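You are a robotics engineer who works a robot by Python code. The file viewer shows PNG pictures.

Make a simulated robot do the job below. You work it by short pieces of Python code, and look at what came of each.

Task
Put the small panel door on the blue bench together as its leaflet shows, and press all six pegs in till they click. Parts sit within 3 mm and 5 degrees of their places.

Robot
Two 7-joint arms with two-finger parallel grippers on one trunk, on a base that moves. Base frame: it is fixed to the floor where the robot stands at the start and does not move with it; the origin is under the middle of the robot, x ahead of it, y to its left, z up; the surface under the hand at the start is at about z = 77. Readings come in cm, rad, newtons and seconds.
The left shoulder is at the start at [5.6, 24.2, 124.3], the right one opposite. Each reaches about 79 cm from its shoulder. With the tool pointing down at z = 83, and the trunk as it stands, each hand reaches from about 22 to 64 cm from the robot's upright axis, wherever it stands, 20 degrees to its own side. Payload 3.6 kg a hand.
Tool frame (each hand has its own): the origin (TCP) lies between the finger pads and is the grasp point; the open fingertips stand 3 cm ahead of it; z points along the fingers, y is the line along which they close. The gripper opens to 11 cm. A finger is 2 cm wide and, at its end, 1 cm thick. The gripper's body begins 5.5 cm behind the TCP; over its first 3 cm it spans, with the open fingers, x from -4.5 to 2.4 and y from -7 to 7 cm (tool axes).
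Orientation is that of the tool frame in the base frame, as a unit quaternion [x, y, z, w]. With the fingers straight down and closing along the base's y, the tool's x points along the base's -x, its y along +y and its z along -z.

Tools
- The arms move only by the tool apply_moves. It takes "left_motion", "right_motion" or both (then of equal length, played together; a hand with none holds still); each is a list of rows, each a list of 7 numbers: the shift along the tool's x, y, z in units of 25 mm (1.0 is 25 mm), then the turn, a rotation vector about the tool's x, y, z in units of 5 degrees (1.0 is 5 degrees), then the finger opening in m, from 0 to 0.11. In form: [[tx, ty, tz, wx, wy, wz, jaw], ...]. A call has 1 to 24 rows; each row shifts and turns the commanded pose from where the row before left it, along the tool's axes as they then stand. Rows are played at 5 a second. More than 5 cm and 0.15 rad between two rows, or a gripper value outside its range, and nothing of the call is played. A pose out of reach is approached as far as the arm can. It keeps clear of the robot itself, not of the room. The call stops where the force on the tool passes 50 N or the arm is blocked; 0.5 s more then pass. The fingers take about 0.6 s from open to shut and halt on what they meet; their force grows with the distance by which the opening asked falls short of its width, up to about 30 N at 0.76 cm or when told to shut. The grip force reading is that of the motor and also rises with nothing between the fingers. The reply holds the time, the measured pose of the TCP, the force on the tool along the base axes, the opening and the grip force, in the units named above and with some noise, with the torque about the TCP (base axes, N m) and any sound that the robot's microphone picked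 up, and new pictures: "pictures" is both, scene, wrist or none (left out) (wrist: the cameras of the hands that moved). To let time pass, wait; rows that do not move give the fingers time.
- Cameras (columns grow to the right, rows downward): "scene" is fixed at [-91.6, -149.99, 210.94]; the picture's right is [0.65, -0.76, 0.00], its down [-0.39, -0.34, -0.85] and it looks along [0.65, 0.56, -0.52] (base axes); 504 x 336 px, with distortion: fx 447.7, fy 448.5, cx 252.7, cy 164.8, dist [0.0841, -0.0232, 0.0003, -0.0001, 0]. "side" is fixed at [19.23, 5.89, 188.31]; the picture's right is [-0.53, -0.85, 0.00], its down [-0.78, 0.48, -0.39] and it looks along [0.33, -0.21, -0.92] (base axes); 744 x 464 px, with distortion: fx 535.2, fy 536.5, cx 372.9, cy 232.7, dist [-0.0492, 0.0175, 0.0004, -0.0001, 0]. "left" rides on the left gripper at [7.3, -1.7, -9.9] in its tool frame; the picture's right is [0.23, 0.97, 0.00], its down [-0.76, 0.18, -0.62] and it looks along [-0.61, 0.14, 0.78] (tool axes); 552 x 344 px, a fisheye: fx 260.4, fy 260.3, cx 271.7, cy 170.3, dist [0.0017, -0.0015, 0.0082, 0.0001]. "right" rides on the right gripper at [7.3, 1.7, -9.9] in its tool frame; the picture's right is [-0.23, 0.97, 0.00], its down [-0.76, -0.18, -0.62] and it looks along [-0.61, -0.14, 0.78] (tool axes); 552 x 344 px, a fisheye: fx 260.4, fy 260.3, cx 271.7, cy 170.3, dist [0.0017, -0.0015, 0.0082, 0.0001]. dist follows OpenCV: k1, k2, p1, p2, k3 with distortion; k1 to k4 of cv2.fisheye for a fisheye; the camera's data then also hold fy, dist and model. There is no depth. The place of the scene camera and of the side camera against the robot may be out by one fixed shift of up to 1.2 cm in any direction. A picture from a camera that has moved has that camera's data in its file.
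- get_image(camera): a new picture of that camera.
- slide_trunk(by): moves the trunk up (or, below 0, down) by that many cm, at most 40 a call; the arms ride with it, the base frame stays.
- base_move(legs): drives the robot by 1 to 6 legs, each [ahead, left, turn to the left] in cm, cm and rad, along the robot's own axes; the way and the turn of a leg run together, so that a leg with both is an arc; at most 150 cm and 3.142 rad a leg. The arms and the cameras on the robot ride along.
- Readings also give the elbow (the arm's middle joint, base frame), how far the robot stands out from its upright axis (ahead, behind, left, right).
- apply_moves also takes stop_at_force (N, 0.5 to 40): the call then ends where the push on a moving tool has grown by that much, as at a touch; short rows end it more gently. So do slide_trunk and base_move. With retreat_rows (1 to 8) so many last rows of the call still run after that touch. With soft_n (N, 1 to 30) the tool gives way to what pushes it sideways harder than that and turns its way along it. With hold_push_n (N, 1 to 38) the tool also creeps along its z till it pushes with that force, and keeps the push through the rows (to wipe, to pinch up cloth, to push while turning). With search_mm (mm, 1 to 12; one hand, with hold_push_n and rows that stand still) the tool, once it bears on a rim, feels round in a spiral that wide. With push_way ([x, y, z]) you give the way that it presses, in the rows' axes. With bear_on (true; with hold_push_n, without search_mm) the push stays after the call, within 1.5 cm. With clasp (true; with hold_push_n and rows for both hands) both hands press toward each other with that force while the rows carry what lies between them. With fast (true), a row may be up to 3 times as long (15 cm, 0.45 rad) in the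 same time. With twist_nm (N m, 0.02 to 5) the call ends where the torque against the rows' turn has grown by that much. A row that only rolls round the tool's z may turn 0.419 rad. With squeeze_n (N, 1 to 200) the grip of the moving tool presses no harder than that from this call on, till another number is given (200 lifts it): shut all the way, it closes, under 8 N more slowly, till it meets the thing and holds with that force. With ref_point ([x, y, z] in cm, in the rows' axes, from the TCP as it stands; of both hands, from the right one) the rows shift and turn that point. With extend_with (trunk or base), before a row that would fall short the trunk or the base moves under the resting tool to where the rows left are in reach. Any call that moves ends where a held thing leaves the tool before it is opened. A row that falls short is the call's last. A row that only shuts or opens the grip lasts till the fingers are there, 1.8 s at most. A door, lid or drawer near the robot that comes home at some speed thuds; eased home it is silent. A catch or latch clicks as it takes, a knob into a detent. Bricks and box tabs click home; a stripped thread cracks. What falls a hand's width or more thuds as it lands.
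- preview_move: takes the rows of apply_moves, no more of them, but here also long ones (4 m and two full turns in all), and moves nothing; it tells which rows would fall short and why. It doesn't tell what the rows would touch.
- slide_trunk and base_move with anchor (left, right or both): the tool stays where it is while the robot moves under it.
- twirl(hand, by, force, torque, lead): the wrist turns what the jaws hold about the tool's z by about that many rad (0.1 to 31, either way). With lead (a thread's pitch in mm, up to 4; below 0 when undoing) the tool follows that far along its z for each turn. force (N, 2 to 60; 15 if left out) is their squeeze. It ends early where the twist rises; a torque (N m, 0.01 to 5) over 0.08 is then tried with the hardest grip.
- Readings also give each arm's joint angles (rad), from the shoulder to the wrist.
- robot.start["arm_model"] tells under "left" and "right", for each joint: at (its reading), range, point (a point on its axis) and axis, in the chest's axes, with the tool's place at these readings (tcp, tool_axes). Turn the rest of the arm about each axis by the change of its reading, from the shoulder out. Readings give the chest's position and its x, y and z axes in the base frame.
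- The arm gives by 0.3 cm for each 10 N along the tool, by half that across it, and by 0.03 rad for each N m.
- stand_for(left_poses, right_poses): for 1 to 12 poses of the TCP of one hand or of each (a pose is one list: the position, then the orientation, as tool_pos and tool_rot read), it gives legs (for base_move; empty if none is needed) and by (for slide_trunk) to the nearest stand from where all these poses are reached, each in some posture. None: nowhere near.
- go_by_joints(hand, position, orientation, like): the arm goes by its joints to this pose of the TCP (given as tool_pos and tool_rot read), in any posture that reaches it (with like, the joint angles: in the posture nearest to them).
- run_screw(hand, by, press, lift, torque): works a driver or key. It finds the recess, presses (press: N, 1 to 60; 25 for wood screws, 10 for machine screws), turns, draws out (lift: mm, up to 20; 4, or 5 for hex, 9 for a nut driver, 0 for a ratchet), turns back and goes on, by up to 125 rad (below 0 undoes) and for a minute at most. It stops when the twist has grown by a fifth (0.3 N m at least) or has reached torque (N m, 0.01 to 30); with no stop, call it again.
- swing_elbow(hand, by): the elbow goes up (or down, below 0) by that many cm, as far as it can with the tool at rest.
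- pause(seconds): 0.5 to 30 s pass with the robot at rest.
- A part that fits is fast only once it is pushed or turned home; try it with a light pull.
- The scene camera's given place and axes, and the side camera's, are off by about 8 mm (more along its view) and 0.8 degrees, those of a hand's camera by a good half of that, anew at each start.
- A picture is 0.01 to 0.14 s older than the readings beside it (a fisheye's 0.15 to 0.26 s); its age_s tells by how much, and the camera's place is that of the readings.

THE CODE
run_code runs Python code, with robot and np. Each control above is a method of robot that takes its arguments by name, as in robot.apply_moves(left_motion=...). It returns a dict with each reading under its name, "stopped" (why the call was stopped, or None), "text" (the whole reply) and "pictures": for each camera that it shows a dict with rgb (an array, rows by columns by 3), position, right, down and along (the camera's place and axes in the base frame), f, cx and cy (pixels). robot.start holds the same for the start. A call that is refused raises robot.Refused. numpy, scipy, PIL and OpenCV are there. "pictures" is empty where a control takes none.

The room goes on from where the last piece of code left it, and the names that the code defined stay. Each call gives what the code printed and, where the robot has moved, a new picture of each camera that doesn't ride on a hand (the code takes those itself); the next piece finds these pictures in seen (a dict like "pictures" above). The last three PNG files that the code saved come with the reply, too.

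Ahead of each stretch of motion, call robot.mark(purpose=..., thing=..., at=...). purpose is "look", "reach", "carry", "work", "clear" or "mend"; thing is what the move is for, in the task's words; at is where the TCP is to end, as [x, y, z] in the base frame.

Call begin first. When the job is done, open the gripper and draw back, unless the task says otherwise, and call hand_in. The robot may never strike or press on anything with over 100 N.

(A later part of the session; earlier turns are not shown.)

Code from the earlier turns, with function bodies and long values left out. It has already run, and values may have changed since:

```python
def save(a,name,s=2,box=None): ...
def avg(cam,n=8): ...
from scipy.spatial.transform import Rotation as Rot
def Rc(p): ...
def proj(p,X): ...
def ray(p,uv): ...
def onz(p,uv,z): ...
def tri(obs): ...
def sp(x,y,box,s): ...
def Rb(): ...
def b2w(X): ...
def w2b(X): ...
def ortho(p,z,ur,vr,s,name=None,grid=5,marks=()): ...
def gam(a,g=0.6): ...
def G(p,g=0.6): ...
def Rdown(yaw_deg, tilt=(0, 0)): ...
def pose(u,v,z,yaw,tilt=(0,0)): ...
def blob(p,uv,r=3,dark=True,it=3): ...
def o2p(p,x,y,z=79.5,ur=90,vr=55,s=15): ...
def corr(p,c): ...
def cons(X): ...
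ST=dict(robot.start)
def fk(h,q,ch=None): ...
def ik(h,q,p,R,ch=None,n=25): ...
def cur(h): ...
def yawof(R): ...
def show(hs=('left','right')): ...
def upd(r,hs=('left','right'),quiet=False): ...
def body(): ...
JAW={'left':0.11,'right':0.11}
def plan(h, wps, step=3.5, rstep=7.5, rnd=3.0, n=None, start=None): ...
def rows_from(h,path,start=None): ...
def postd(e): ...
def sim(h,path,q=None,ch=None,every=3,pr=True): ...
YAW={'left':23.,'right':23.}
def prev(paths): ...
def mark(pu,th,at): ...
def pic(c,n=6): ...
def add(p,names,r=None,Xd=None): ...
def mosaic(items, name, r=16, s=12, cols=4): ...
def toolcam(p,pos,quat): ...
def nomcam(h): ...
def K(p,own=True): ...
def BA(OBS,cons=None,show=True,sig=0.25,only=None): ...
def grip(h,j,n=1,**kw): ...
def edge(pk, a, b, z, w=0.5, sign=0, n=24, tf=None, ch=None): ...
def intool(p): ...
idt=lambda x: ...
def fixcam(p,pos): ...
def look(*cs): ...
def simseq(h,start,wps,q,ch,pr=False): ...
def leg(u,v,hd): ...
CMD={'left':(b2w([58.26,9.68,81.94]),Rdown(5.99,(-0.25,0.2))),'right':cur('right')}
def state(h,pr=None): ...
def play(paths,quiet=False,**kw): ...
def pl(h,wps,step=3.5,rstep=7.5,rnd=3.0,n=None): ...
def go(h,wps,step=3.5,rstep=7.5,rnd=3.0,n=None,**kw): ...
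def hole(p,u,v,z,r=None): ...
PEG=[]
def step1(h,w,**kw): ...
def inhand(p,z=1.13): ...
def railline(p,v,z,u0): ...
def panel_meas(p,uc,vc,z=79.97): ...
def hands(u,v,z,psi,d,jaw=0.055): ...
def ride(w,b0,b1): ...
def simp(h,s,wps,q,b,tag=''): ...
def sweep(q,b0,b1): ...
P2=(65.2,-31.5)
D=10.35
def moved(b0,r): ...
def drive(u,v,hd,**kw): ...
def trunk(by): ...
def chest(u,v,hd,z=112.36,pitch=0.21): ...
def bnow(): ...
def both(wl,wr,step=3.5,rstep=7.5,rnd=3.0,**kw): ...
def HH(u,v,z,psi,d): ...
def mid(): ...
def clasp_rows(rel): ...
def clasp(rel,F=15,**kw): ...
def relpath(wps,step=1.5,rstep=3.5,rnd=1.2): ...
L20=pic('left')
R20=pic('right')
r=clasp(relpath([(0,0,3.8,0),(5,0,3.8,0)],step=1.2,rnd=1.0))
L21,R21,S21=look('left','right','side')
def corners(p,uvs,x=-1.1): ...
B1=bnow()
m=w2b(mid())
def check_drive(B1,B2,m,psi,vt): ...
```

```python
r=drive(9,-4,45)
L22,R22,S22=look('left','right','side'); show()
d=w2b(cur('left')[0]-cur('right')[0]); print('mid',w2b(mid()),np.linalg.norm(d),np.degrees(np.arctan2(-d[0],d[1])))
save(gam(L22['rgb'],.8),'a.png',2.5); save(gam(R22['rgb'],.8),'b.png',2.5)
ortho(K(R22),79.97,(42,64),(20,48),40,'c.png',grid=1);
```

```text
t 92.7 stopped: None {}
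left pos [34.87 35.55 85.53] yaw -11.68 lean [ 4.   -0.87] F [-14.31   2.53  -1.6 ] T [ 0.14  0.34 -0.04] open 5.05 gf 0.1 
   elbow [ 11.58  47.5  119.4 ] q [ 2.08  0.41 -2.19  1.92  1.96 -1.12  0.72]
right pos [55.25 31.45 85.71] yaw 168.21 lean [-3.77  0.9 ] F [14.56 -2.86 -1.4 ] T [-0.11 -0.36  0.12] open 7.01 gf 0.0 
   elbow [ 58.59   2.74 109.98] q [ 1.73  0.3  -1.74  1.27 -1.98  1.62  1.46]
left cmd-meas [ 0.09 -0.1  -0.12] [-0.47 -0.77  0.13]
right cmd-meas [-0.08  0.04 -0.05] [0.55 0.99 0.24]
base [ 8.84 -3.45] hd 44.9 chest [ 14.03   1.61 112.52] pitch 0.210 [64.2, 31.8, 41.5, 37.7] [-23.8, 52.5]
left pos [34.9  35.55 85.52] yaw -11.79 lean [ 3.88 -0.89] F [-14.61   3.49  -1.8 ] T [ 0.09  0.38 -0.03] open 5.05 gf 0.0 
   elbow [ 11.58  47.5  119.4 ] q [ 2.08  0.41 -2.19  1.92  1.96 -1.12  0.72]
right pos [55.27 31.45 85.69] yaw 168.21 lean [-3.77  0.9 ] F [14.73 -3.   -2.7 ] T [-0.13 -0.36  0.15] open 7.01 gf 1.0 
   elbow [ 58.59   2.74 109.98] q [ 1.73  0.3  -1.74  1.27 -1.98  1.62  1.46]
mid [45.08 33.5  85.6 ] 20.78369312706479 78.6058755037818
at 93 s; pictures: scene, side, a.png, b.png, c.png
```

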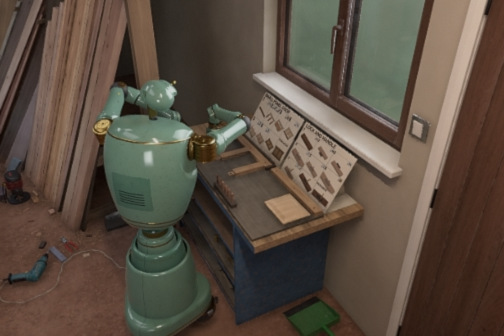

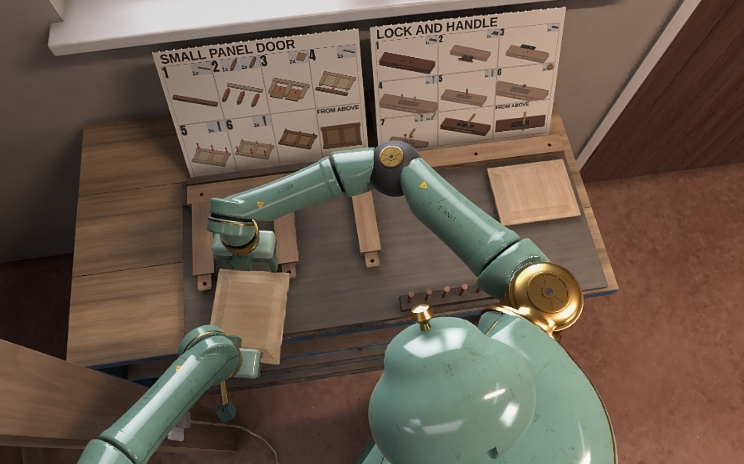

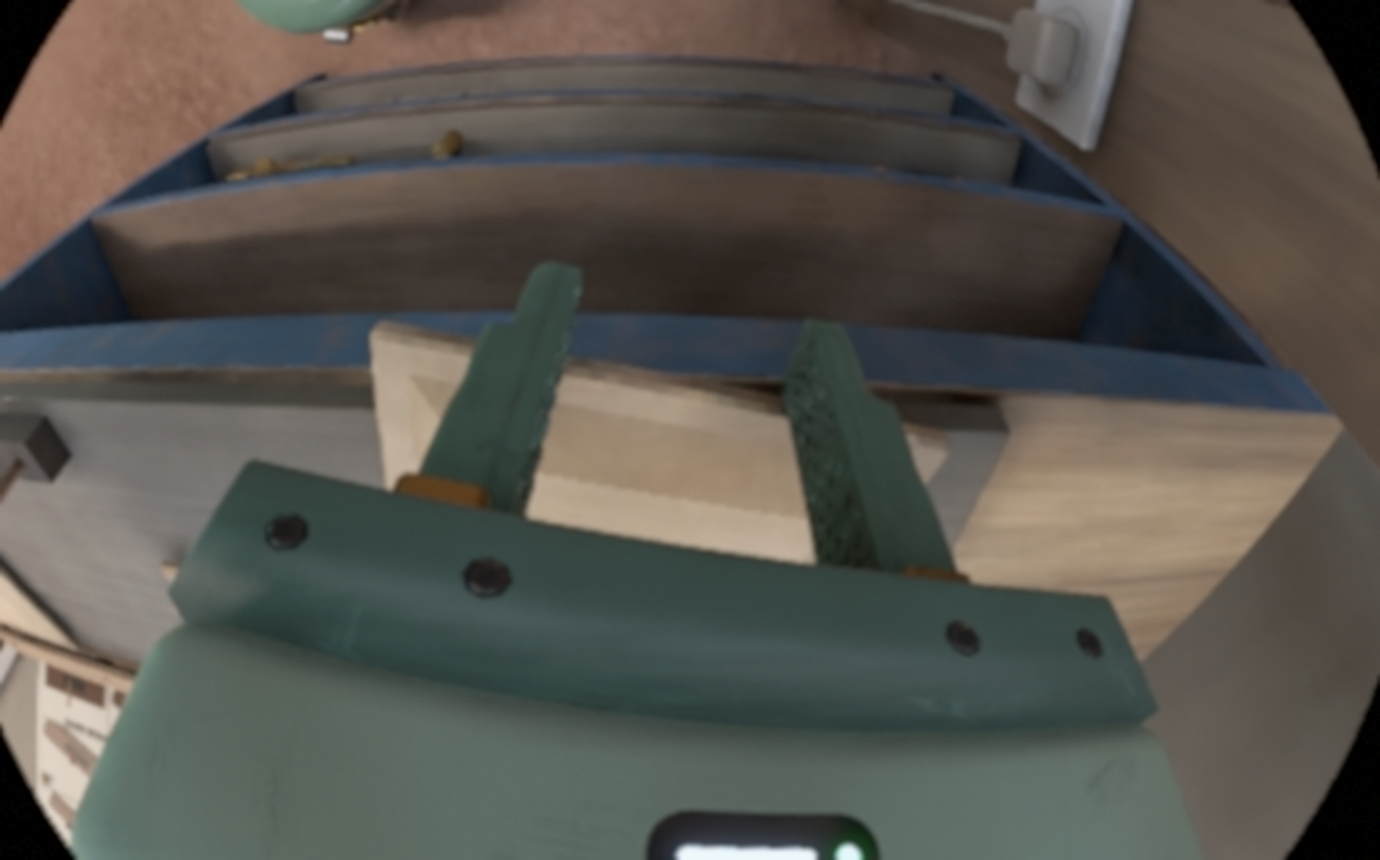

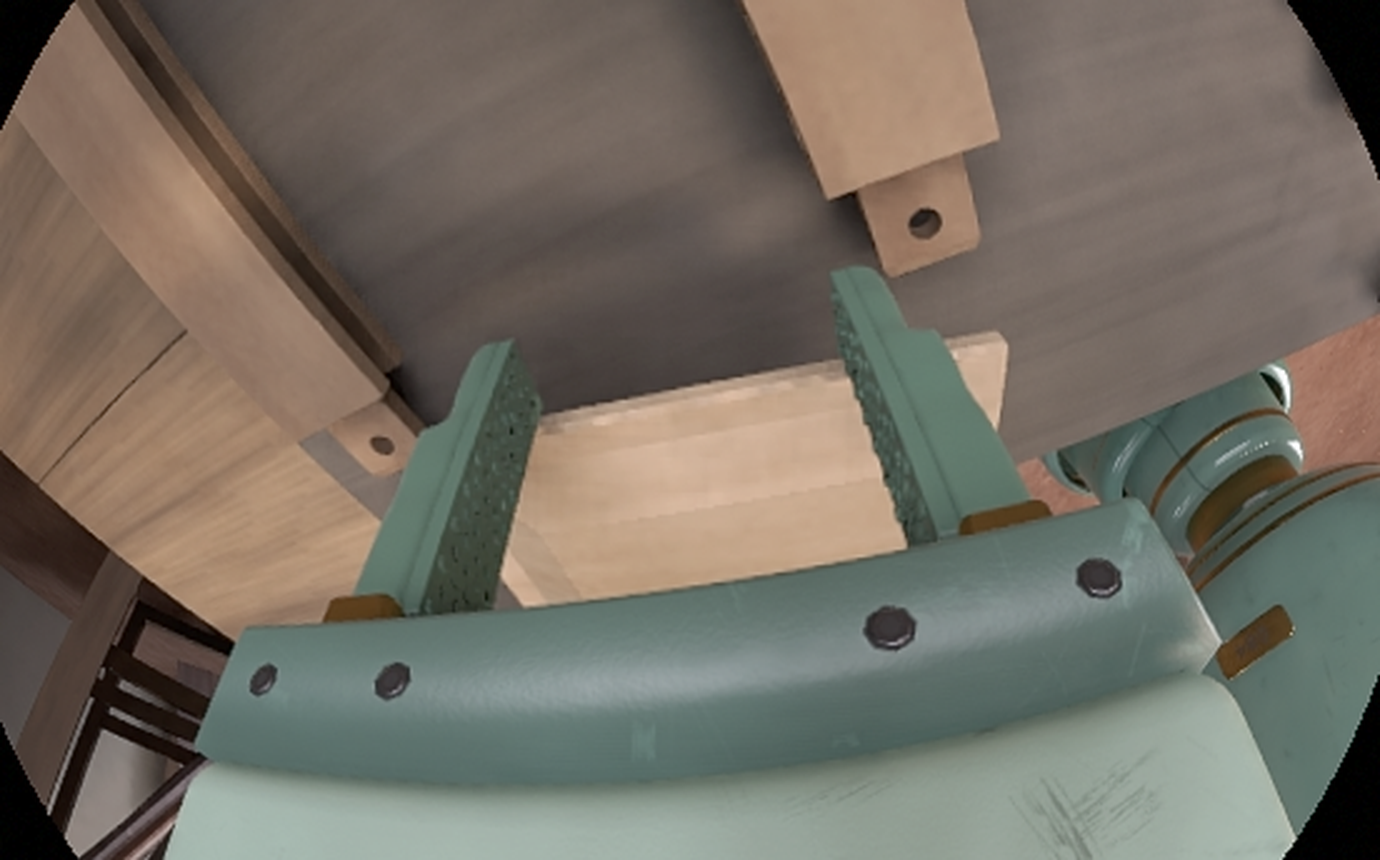

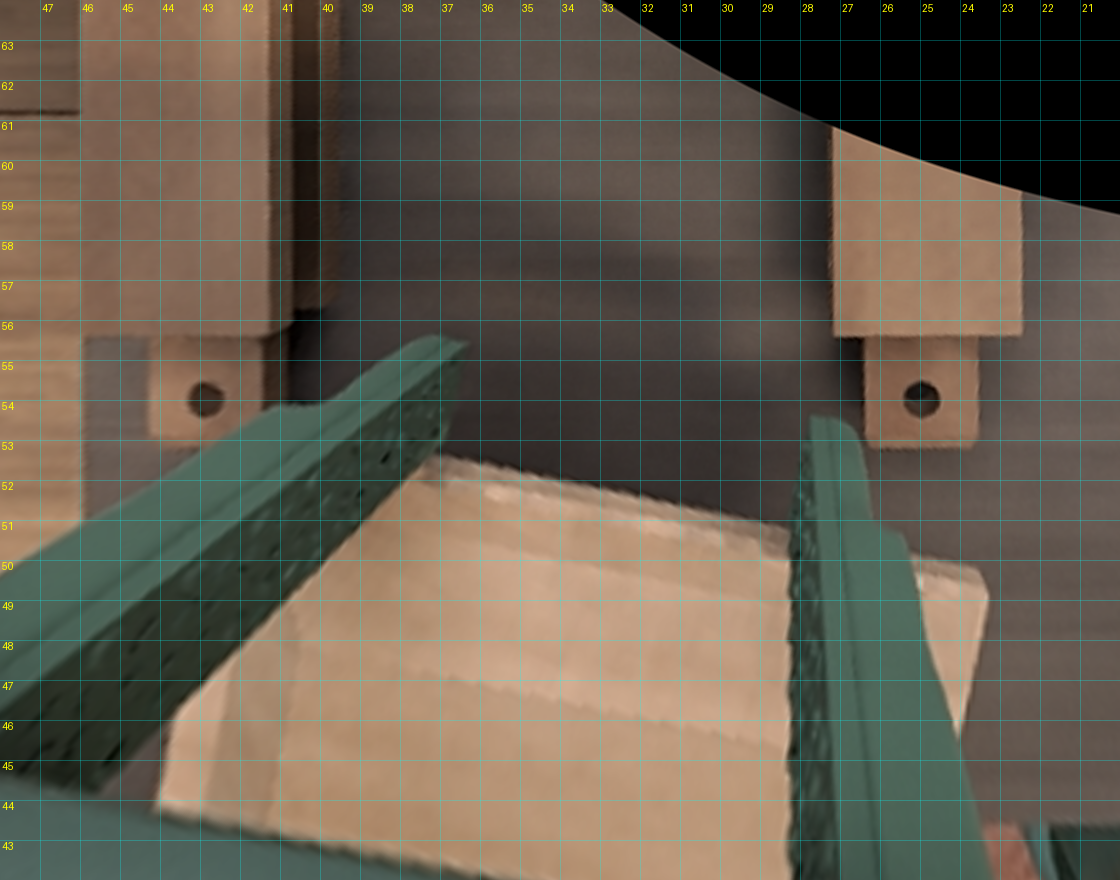

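```python
m=w2b(mid()); du,dv=43.0-m[0],33.88-m[1]
r=clasp(relpath([(du,dv,-0.8,11.6),(du,dv,-3.2,11.6)],step=1.2,rstep=3,rnd=0.8))
L23,R23,S23=look('left','right','side'); show()
zp=79.95+ST['right_tool_pos'][2]-82.05
for p,u0,u1 in ((S23,44,51),(R23,48.5,51)):
    print(edge(K(p),(u0,26.55),(u1,26.55),zp,sign=1),edge(K(p),(u0,41.2),(u1,41.2),zp,sign=-1))
print(edge(K(S23),(52.15,28),(52.15,40),zp,sign=1),edge(K(R23),(52.3,31.5),(52.3,36.5),zp,sign=1))
print(hole(S23,54,25,79.88),hole(S23,54,42.8,79.88),hole(R23,54,25,79.97),hole(R23,54,42.8,79.97))
ortho(K(S23),zp,(32,62),(20,48),30,'a.png',grid=1); save(gam(R23['rgb'],.8),'b.png',2.5)
ortho(K(R23),zp,(44,62),(20,48),40,'c.png',grid=1);
```

```text
t 95.2 stopped: None {}
left pos [32.58 33.71 82.31] yaw 0.05 lean [3.79 0.3 ] F [-14.89   0.55  -2.6 ] T [ 0.05  0.36 -0.02] open 5.05 gf 0.1 
   elbow [ 12.34  47.27 118.37] q [ 2.06  0.38 -2.26  2.    1.79 -1.04  1.06]
right pos [53.35 34.1  82.48] yaw 179.92 lean [-4.    0.13] F [15.22 -1.6  -2.3 ] T [-0.02 -0.36  0.28] open 7.0 gf 0.3 
   elbow [ 55.97   5.81 108.17] q [ 1.68  0.17 -1.77  1.11 -1.96  1.58  1.25]
mid [42.96 33.91 82.4 ] span 20.77 psi 91.05 dz -0.17
left pos [32.58 33.71 82.31] yaw 0.05 lean [3.79 0.3 ] F [-15.57   1.13  -1.2 ] T [0.03 0.42 0.02] open 5.05 gf 0.5 
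   elbow [ 12.34  47.27 118.37] q [ 2.06  0.38 -2.26  2.    1.79 -1.04  1.06]
right pos [53.33 34.1  82.47] yaw 179.92 lean [-4.    0.13] F [14.48 -0.61 -1.  ] T [-0.05 -0.4   0.22] open 7.0 gf 0.2 
   elbow [ 56.04   5.9  108.1 ] q [ 1.68  0.17 -1.77  1.11 -1.97  1.58  1.25]
(array([44.  , 26.54]), array([51.  , 26.52]), -0.14, 0.025) (array([44.  , 41.14]), array([51.  , 41.15]), 0.13, 0.024)
(array([48.5 , 26.48]), array([51.  , 26.73]), 5.82, 0.103) (array([48.5 , 41.15]), array([51. , 40.9]), -5.63, 0.232)
(array([52.1, 28. ]), array([52.12, 40.  ]), 89.91, 0.053) (array([52.45, 31.5 ]), array([52.49, 36.5 ]), 89.6, 0.106)
[54.03 24.98 79.88] [54.07 42.79 79.88] [53.97 24.98 79.97] [53.97 42.94 79.97]
at 96 s; pictures: scene, side, a.png, b.png, c.png
```

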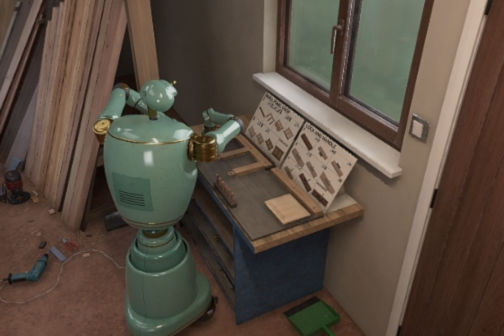

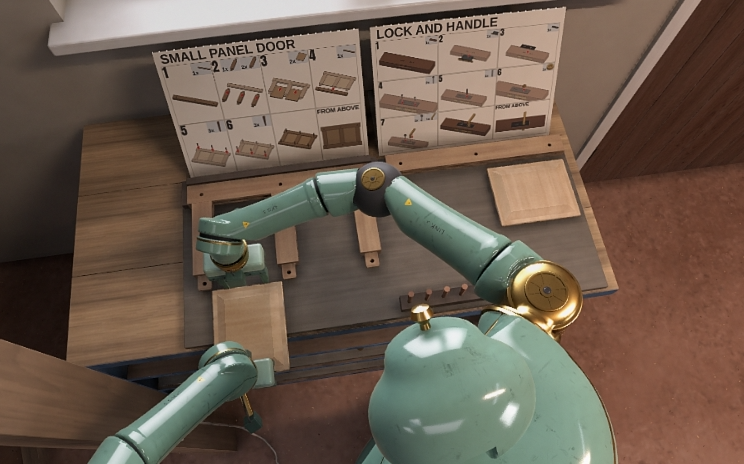

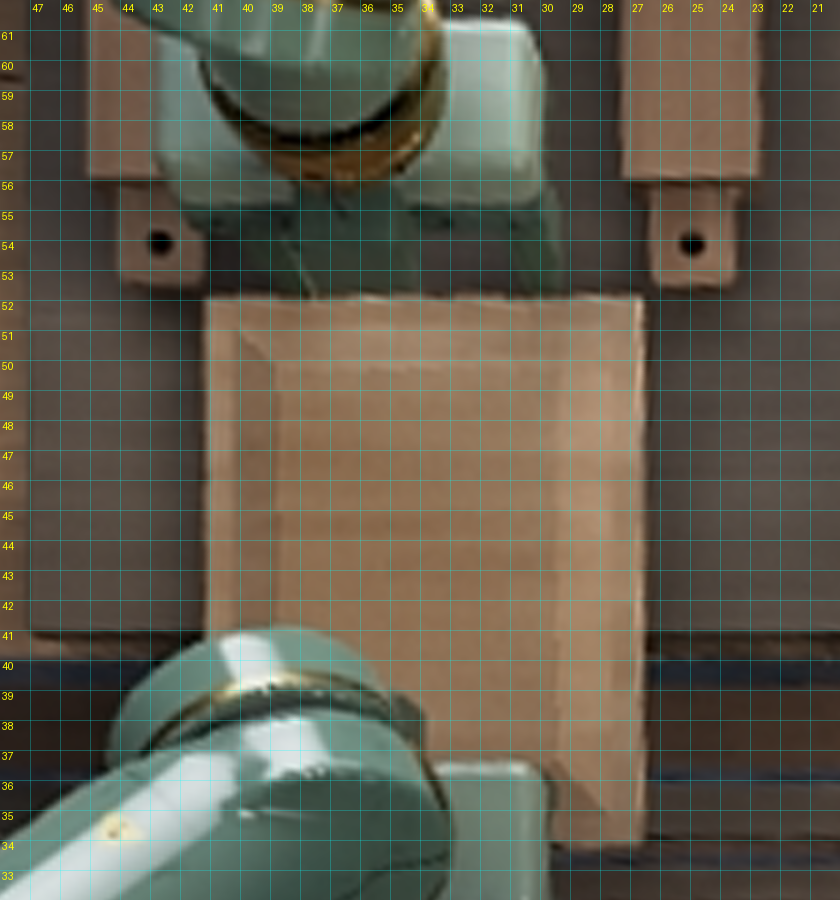

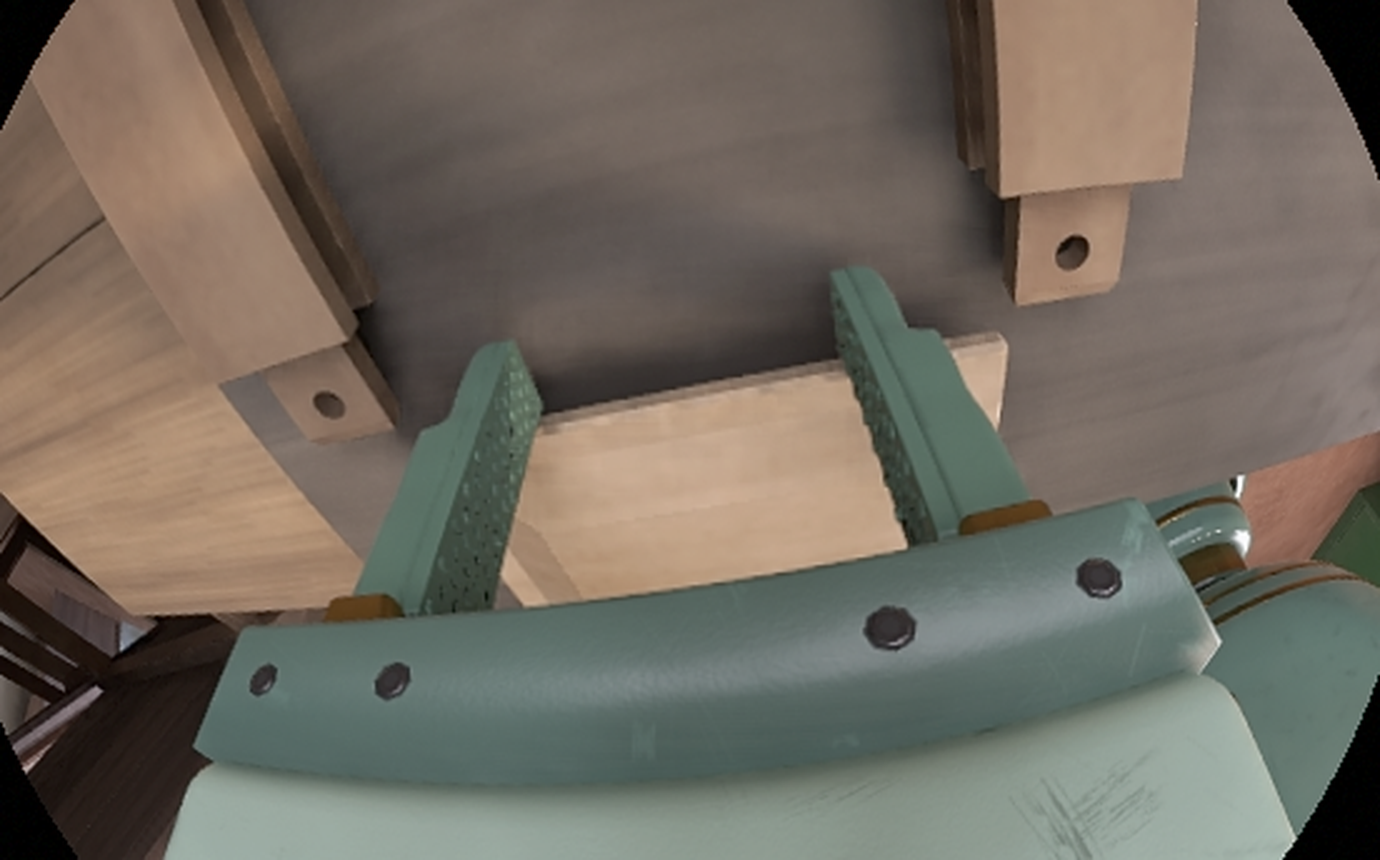

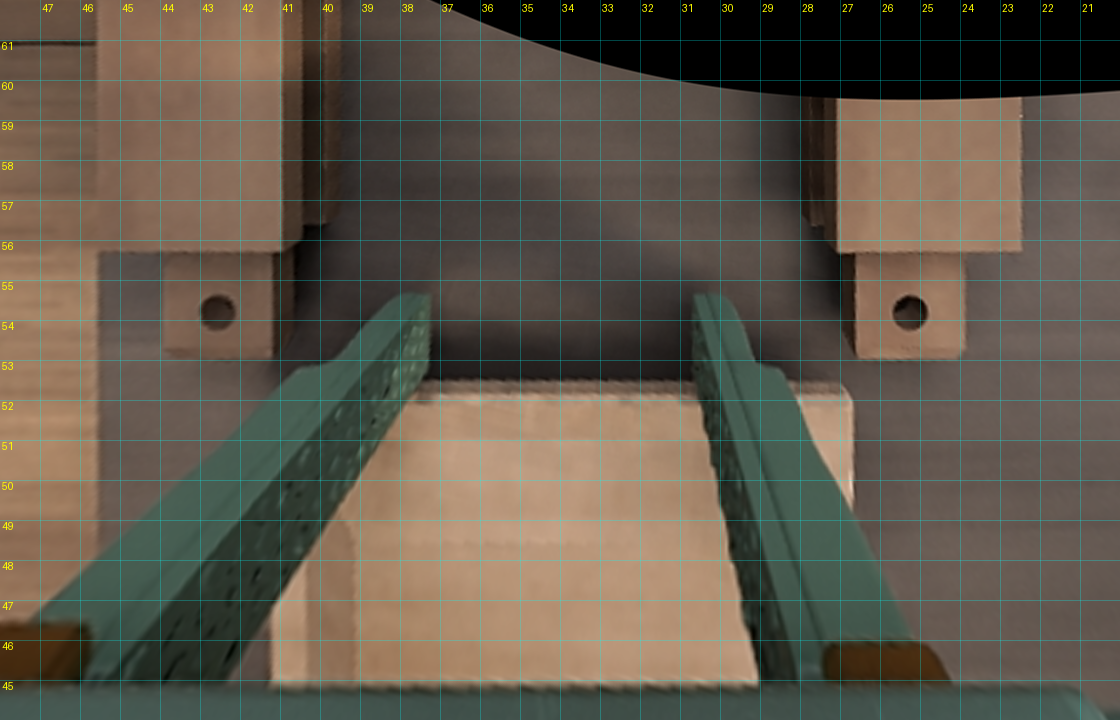

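```python
mark('work','panel',hands(49,33.9,82,90,D)['left'])
rel=relpath([(0.1,0.02,-0.38,0),(6,0.02,-0.38,0)],step=0.45,rnd=0.15)
try: r=clasp(rel,stop_at_force=12)
except robot.Refused as e: print('refused',e)
L24,R24,S24=look('left','right','side'); show()
save(gam(R24['rgb'],.8),'b.png',2.5); ortho(K(S24),79.95,(32,64),(20,48),30,'a.png',grid=1);
```

```text
t 99.2 stopped: None {}
left pos [38.6  33.84 81.95] yaw -0.08 lean [ 3.86 -0.04] F [-14.35   0.56  -0.3 ] T [-0.09  0.36 -0.14] open 5.06 gf 0.1 
   elbow [ 15.87  45.59 116.68] q [ 1.99  0.26 -2.2   1.76  1.93 -1.08  0.94]
right pos [59.3  33.93 82.26] yaw 179.81 lean [-4.    0.13] F [13.98  0.05 -1.9 ] T [-0.01 -0.37  0.09] open 7.0 gf 0.1 
   elbow [ 55.81   6.19 107.77] q [ 1.67  0.16 -1.77  0.88 -1.92  1.59  1.02]
mid [48.95 33.88 82.11] span 20.71 psi 90.26 dz -0.31
left pos [38.63 33.83 81.94] yaw -0.08 lean [ 3.98 -0.02] F [-13.99   0.49   0.5 ] T [-0.04  0.34 -0.11] open 5.06 gf 0.1 
   elbow [ 15.87  45.59 116.68] q [ 1.99  0.26 -2.2   1.76  1.93 -1.08  0.94]
right pos [59.33 33.91 82.31] yaw 179.81 lean [-4.    0.13] F [13.15 -1.07 -2.1 ] T [ 0.06 -0.34  0.13] open 7.0 gf 0.4 
   elbow [ 55.94   5.94 107.62] q [ 1.67  0.16 -1.77  0.88 -1.92  1.59  1.02]
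at 100 s; pictures: scene, side, b.png, a.png
```

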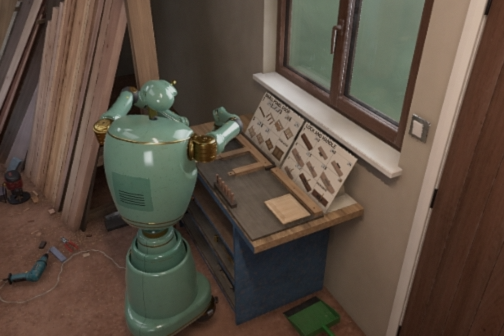

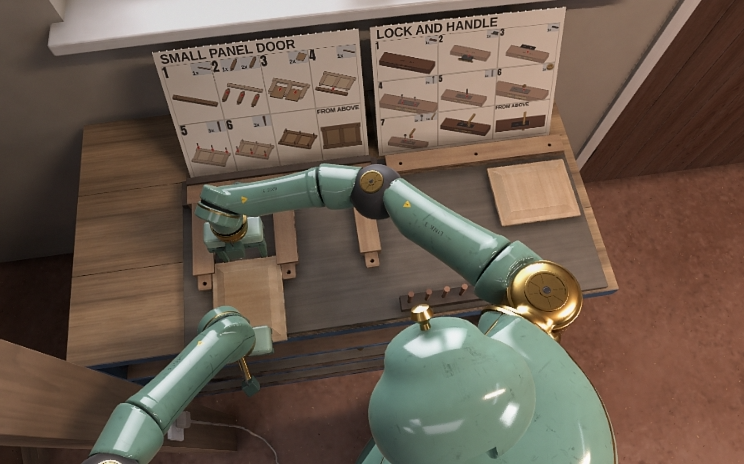

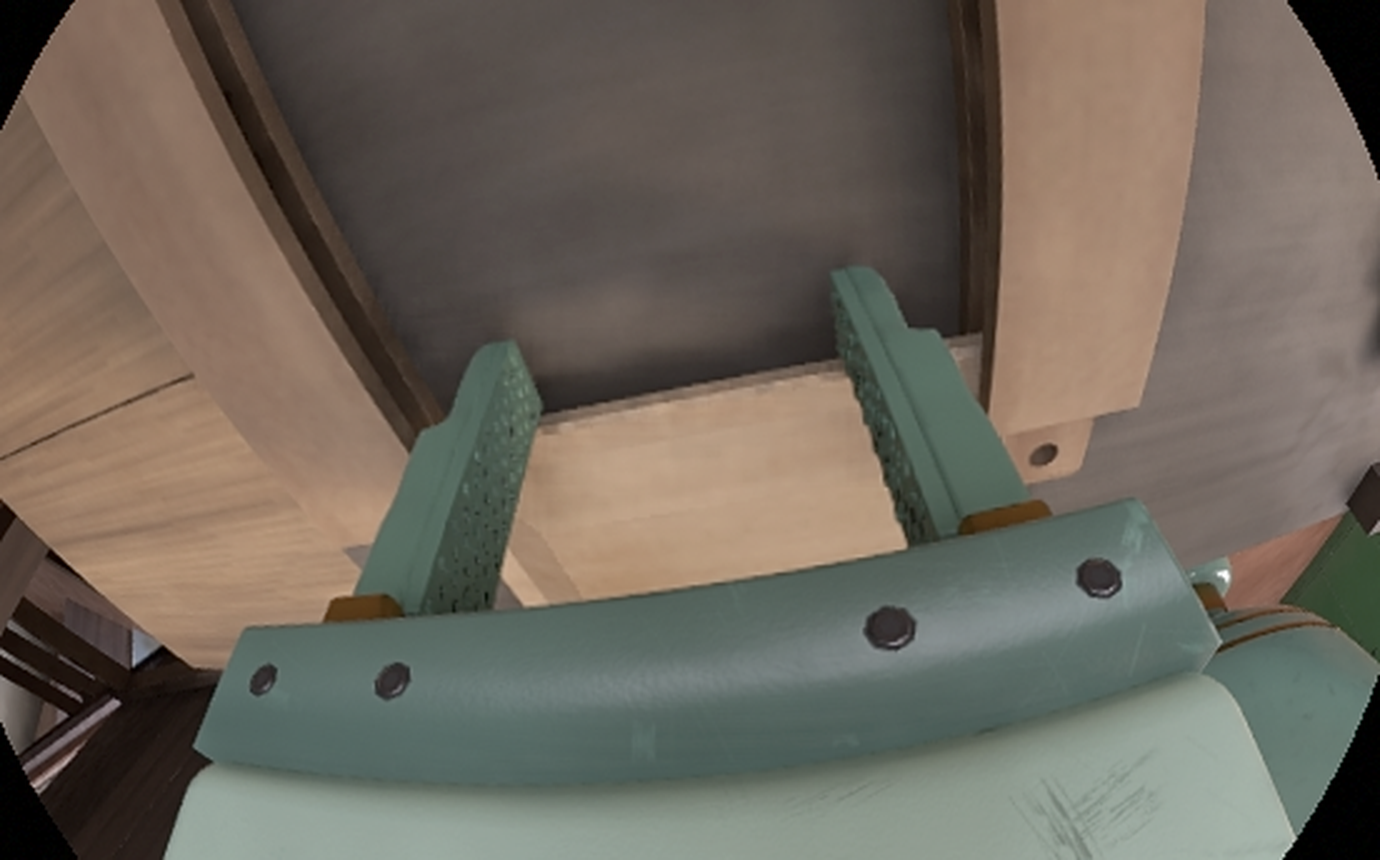

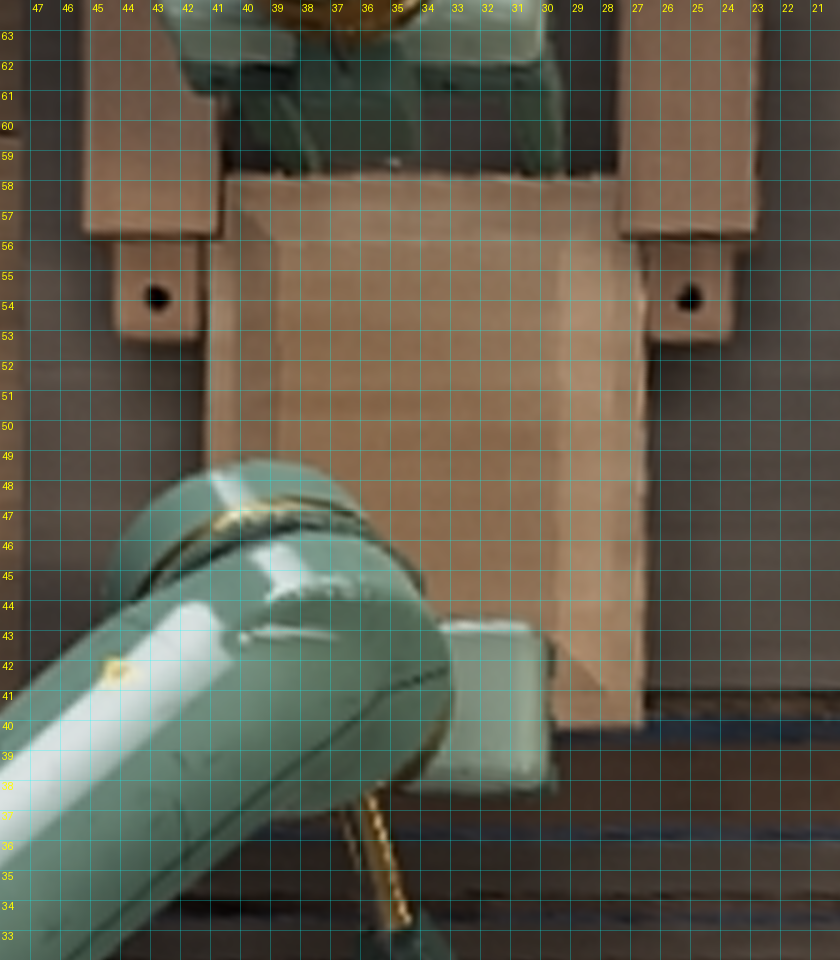

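```python
mark('clear','panel',(62,15,88))
sr=state('right'); sl=state('left'); print(np.array(sr),np.array(sl))
pr=pl('right',[(sr[0]+1.3,sr[1],sr[2]+0.1,*sr[3:]),(sr[0]+1.3,sr[1],86.5,*sr[3:]),(62,15,88,-195,0.07,-1.3,4.8)],step=3,rnd=0.8)
pr=np.vstack([[sr[0]+.5,*sr[1:]],[sr[0]+1.0,*sr[1:]],pr[1:]]); print(pr[:5,:3])
pq=np.array([sl]*len(pr)); pq[:,0]-=0.35; pq[3:,2]+=0.2
play({'left':pq,'right':pr})
for h in CMD: CMD[h]=(cur(h)[0],CMD[h][1])
print(np.array(state('left')))
S25=look('side')
print(edge(K(S25),(58.1,28),(58.1,40),79.95,sign=1,w=1))
```

```text
[  59.3    33.93   82.26 -179.95    0.07   -0.      5.  ] [38.6  33.84 81.95  0.05  0.05  0.   -5.  ]
[[59.8  33.93 82.26]
 [60.3  33.93 82.26]
 [60.6  33.93 83.78]
 [60.62 33.72 86.31]
 [60.8  31.23 86.71]]
t 102.6 stopped: None {}
left pos [38.82 33.83 82.33] yaw 0.04 lean [ 4.83 -0.19] F [ 0.66  0.5  -0.7 ] T [-0.01  0.03  0.  ] open 5.06 gf 0.1 
   elbow [ 15.79  45.33 116.77] q [ 2.    0.27 -2.19  1.77  1.92 -1.07  0.94]
right pos [61.24 15.08 87.89] yaw 164.35 lean [-4.87 -1.  ] F [0.72 0.09 0.1 ] T [-0.02  0.01  0.  ] open 7.0 gf 0.1 
   elbow [ 63.66 -12.98 112.1 ] q [ 1.81  0.83 -1.78  1.76 -2.    1.67  1.45]
[38.82 33.83 82.33  0.05  0.05  0.   -5.  ]
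(array([58.42, 28.  ]), array([58.38, 40.  ]), 90.19, 0.034)
at 103 s; pictures: scene, side
```

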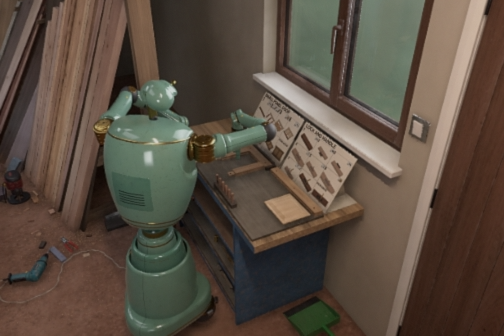

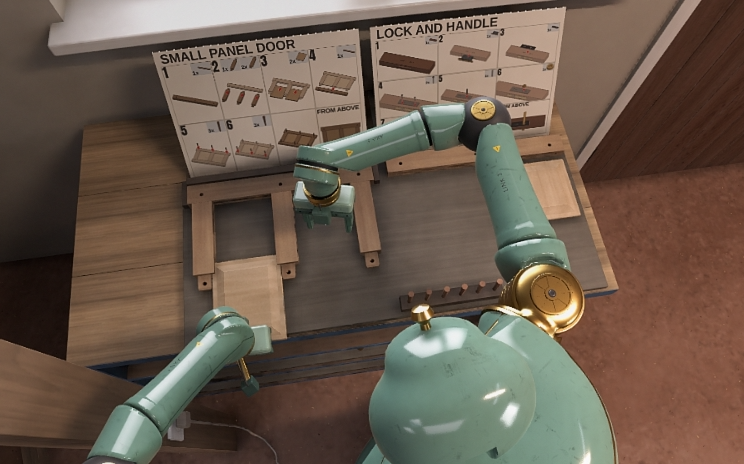

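```python
mark('work','panel',(54.1,33.88,82.15))
r=go('left',[(41.5,33.88,82.18,0,0.05,0,-5),(52.8,33.88,82.18,0,0.05,0,-5),(54.6,33.88,82.18,0,0.05,0,-5)],step=0.8,rnd=0.5,stop_at_force=14)
L26,R26,S26=look('left','right','side'); show(['left'])
print(edge(K(L26),(55.3,32),(55.3,36),79.95,sign=-1,w=1))
print(hole(S26,54,25,79.88),hole(L26,54,25,79.95),hole(L26,54,42.8,79.95))
save(gam(L26['rgb'],.8),'b.png',2.5); ortho(K(S26),80.75,(46,82),(0,50),28,'a.png',grid=2);
```

```text
t 110.5 stopped: stopped in row 22 (left hand): the force on the tool changed by as much as was asked; the commanded pose now lies on the row's line, as far along as the tool got {'stopped in row 22 (left hand)': "the force on the tool changed by as much as was asked; the commanded pose now lies on the row's line, as far along as the tool got"}
left pos [54.09 33.86 82.22] yaw 0.03 lean [ 4.45 -0.03] F [-5.56  0.58  1.3 ] T [-0.01  0.14  0.  ] open 5.06 gf 0.0 
   elbow [ 25.15  35.98 109.68] q [ 1.75 -0.16 -2.    0.85  2.21 -1.37  0.58]
left pos [54.08 33.87 82.22] yaw 0.03 lean [ 4.45 -0.03] F [-5.76 -1.02  0.1 ] T [-0.02  0.14  0.02] open 5.06 gf 0.1 
   elbow [ 25.15  35.98 109.68] q [ 1.75 -0.16 -2.    0.85  2.22 -1.37  0.57]
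(array([55.52, 32.  ]), array([55.52, 36.  ]), 90.09, 0.021)
[54.03 25.01 79.88] [54.07 25.03 79.95] [54.15 42.94 79.95]
at 111 s; pictures: scene, side, b.png, a.png
```

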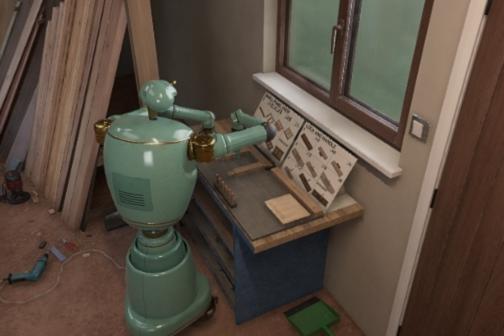

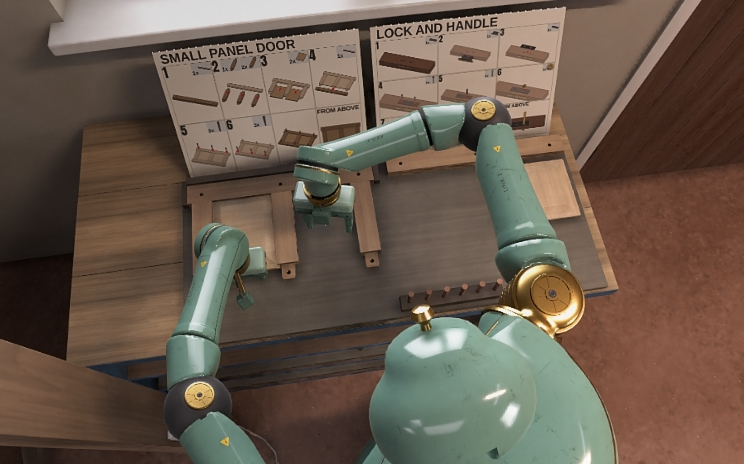

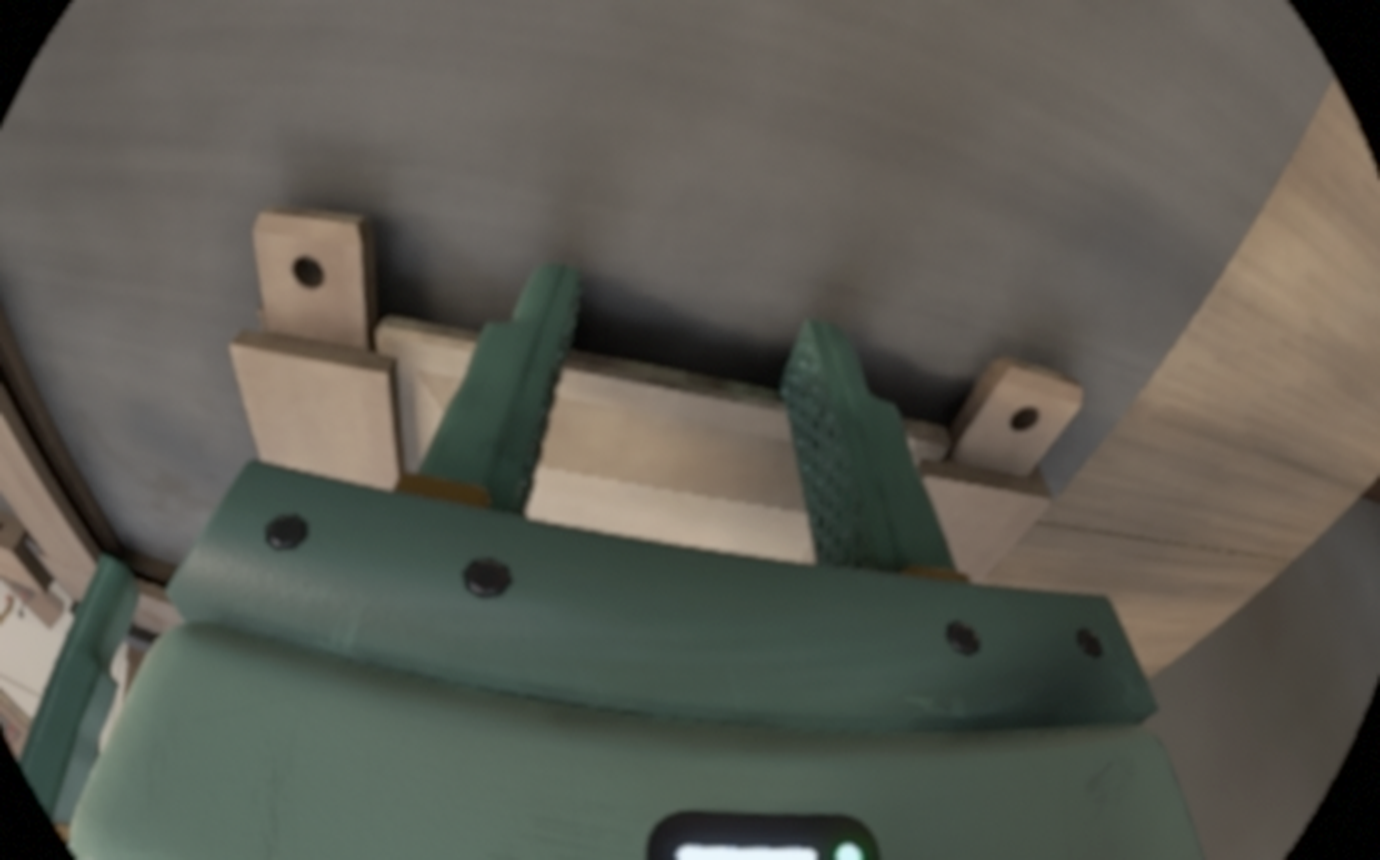

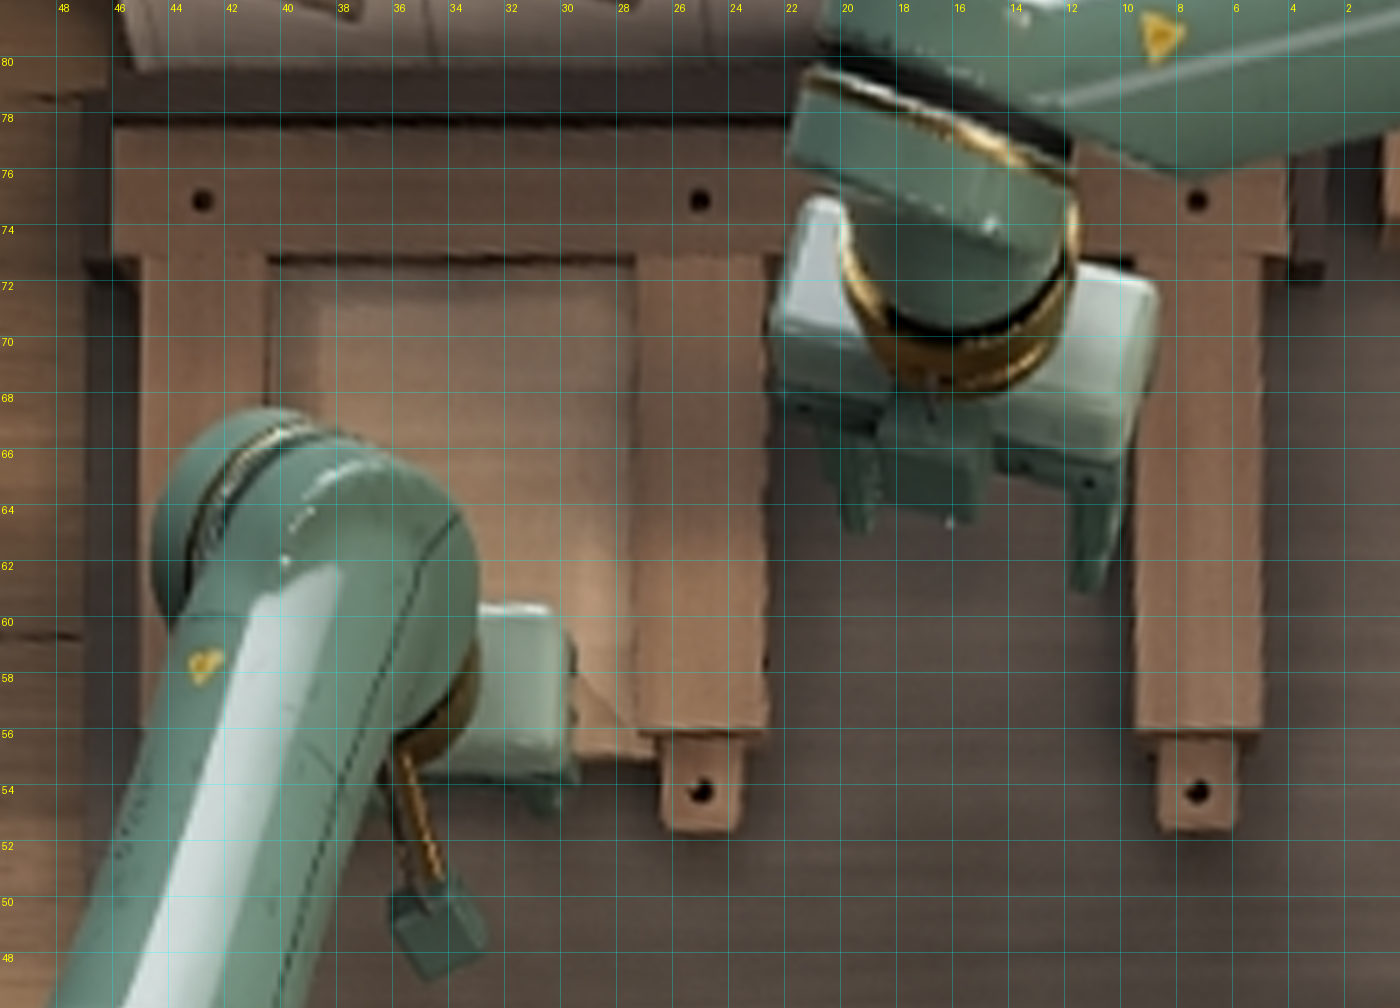

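```python
def play(paths,quiet=False,**kw):
    N=len(next(iter(paths.values()))); k=int(np.ceil(N/24)); m=int(np.ceil(N/k))
    for i in range(0,N,m):
        r=robot.apply_moves(**{h+'_motion':rows_from(h,p[i:i+m],CMD[h]) for h,p in paths.items()},**kw)
        upd(r,tuple(paths),quiet or i+m<N)
        for h,p in paths.items():
            w=p[min(i+m,N)-1]; JAW[h]=float(w[4]); YAW[h]=w[3]; Rw=Rdown(w[3],w[5:7])
            if (r['stopped'] and "row's line" in r['stopped']) or (not r['stopped'] and 'hold_push_n' in kw): CMD[h]=(cur(h)[0],Rw)
            elif r['stopped'] or 'soft_n' in kw: CMD[h]=cur(h)
            else: CMD[h]=(b2w(w[:3]),Rw)
        if r['stopped']: break
    return r
CMD['left']=(b2w([54.2,33.88,82.18]),Rdown(0,(0,-5)))
B2=bnow(); B3=(10.5,-10,-9,B2[3])
H=HH(*P2,88,0,D+.6); H['left'][4]=0.07
wl=ride(H['left'],B3,B2); wr=ride(H['right'],B3,B2); print(np.array(wl),np.array(wr))
Q={h:np.array(ST[h+'_joint angles']) for h in ('left','right')}
Q['left']=simp('left',state('left'),[wl],Q['left'],B2); Q['right']=simp('right',state('right'),[wr],Q['right'],B2); print('post',sweep(Q['left'],B2,B3))
mark('clear','panel',(53.2,33.9,86))
p1=pl('left',[(53.3,33.88,82.6,0,0.05,0,-5),(53.2,33.9,86,-3,0.05,0,-5),wl],step=2.5,rnd=1.0); p2=pl('right',[wr],n=len(p1))
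play({'left':p1,'right':p2})
mark('reach','panel',hands(*P2,82,0,D)['left'])
drive(*B3[:3])
L27,R27,S27=look('left','right','side')
print('L',edge(K(L27),(59.5,-22.35),(71,-22.35),79.95,sign=-1),'R',edge(K(R27),(59.5,-40.7),(71,-40.7),79.95,sign=1),edge(K(R27),(57.87,-39.5),(57.87,-30),79.9,sign=-1))
print(hole(S27,54,42.8,79.88),hole(S27,54,25,79.88),hole(S27,54,7.2,79.88))
save(gam(L27['rgb'],.8),'a.png',2); save(gam(R27['rgb'],.8),'b.png',2)
```

```text
[ 49.62  34.36  88.   -36.15   0.07  -2.95  -4.04] [  67.3    21.44   88.   -216.15    0.07    2.95    4.04]
 left [ 49.62  34.36  88.   -36.15] q [ 1.86  0.07 -1.89  1.22  2.21 -1.46  0.11] err 0.01 el [ 20.9   41.71 113.81] post 15
 right [  67.3    21.44   88.   -216.15] q [ 1.77  0.66 -1.72  1.35 -1.96  1.64  1.6 ] err 0.01 el [ 63.    -7.59 111.34] post 70
post 15.109573108103291
t 113.9 stopped: None {}
left pos [49.62 34.32 88.01] yaw -36.13 lean [ 4.15 -3.02] F [-0.09 -0.04  1.6 ] T [0.02 0.03 0.  ] open 6.93 gf 0.1 
   elbow [ 20.57  41.59 113.92] q [ 1.86  0.08 -1.87  1.23  2.2  -1.46  0.12]
right pos [67.39 21.48 88.07] yaw 143.36 lean [-4.12  3.15] F [-0.45 -0.73 -0.6 ] T [-0.   -0.04 -0.04] open 7.0 gf 0.0 
   elbow [ 63.24  -7.61 111.14] q [ 1.76  0.67 -1.71  1.36 -1.97  1.64  1.61]
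t 117.1 stopped: None {}
left pos [ 65.24 -21.    88.09] yaw -90.29 lean [-0.06 -5.05] F [ 0.5  0.1 -0.4] T [-0.03  0.02  0.07] open 6.93 gf 0.0 
   elbow [ 54.55   6.67 113.54] q [ 1.86  0.08 -1.87  1.23  2.2  -1.46  0.12]
right pos [ 65.08 -43.25  87.91] yaw 89.14 lean [0.15 5.14] F [ 0.69 -1.12 -0.2 ] T [-0.02 -0.02  0.01] open 7.0 gf 0.1 
   elbow [ 39.17 -56.58 111.16] q [ 1.76  0.67 -1.71  1.36 -1.97  1.64  1.61]
left cmd-meas [-0.01 -0.25 -0.28] [ 0.04 -0.06 -0.04]
right cmd-meas [ 0.03  0.1  -0.1 ] [-0.11  0.13  0.53]
base [ 10.36 -10.02] hd -9.6 chest [ 17.82 -11.59 112.38] pitch 0.209 [65.5, 30.5, 31.0, 48.2] [-23.8, 52.5]
L (array([ 59.5 , -22.13]), array([ 71.  , -22.16]), -0.11, 0.023) R (array([ 59.5 , -41.02]), array([ 71.  , -40.93]), 0.44, 0.088) (array([ 57.93, -39.5 ]), array([ 58.12, -30.  ]), 88.83, 0.229)
[54.06 42.77 79.88] [54.03 25.03 79.88] [53.76  8.34 79.88]
at 118 s; pictures: scene, side, a.png, b.png
```

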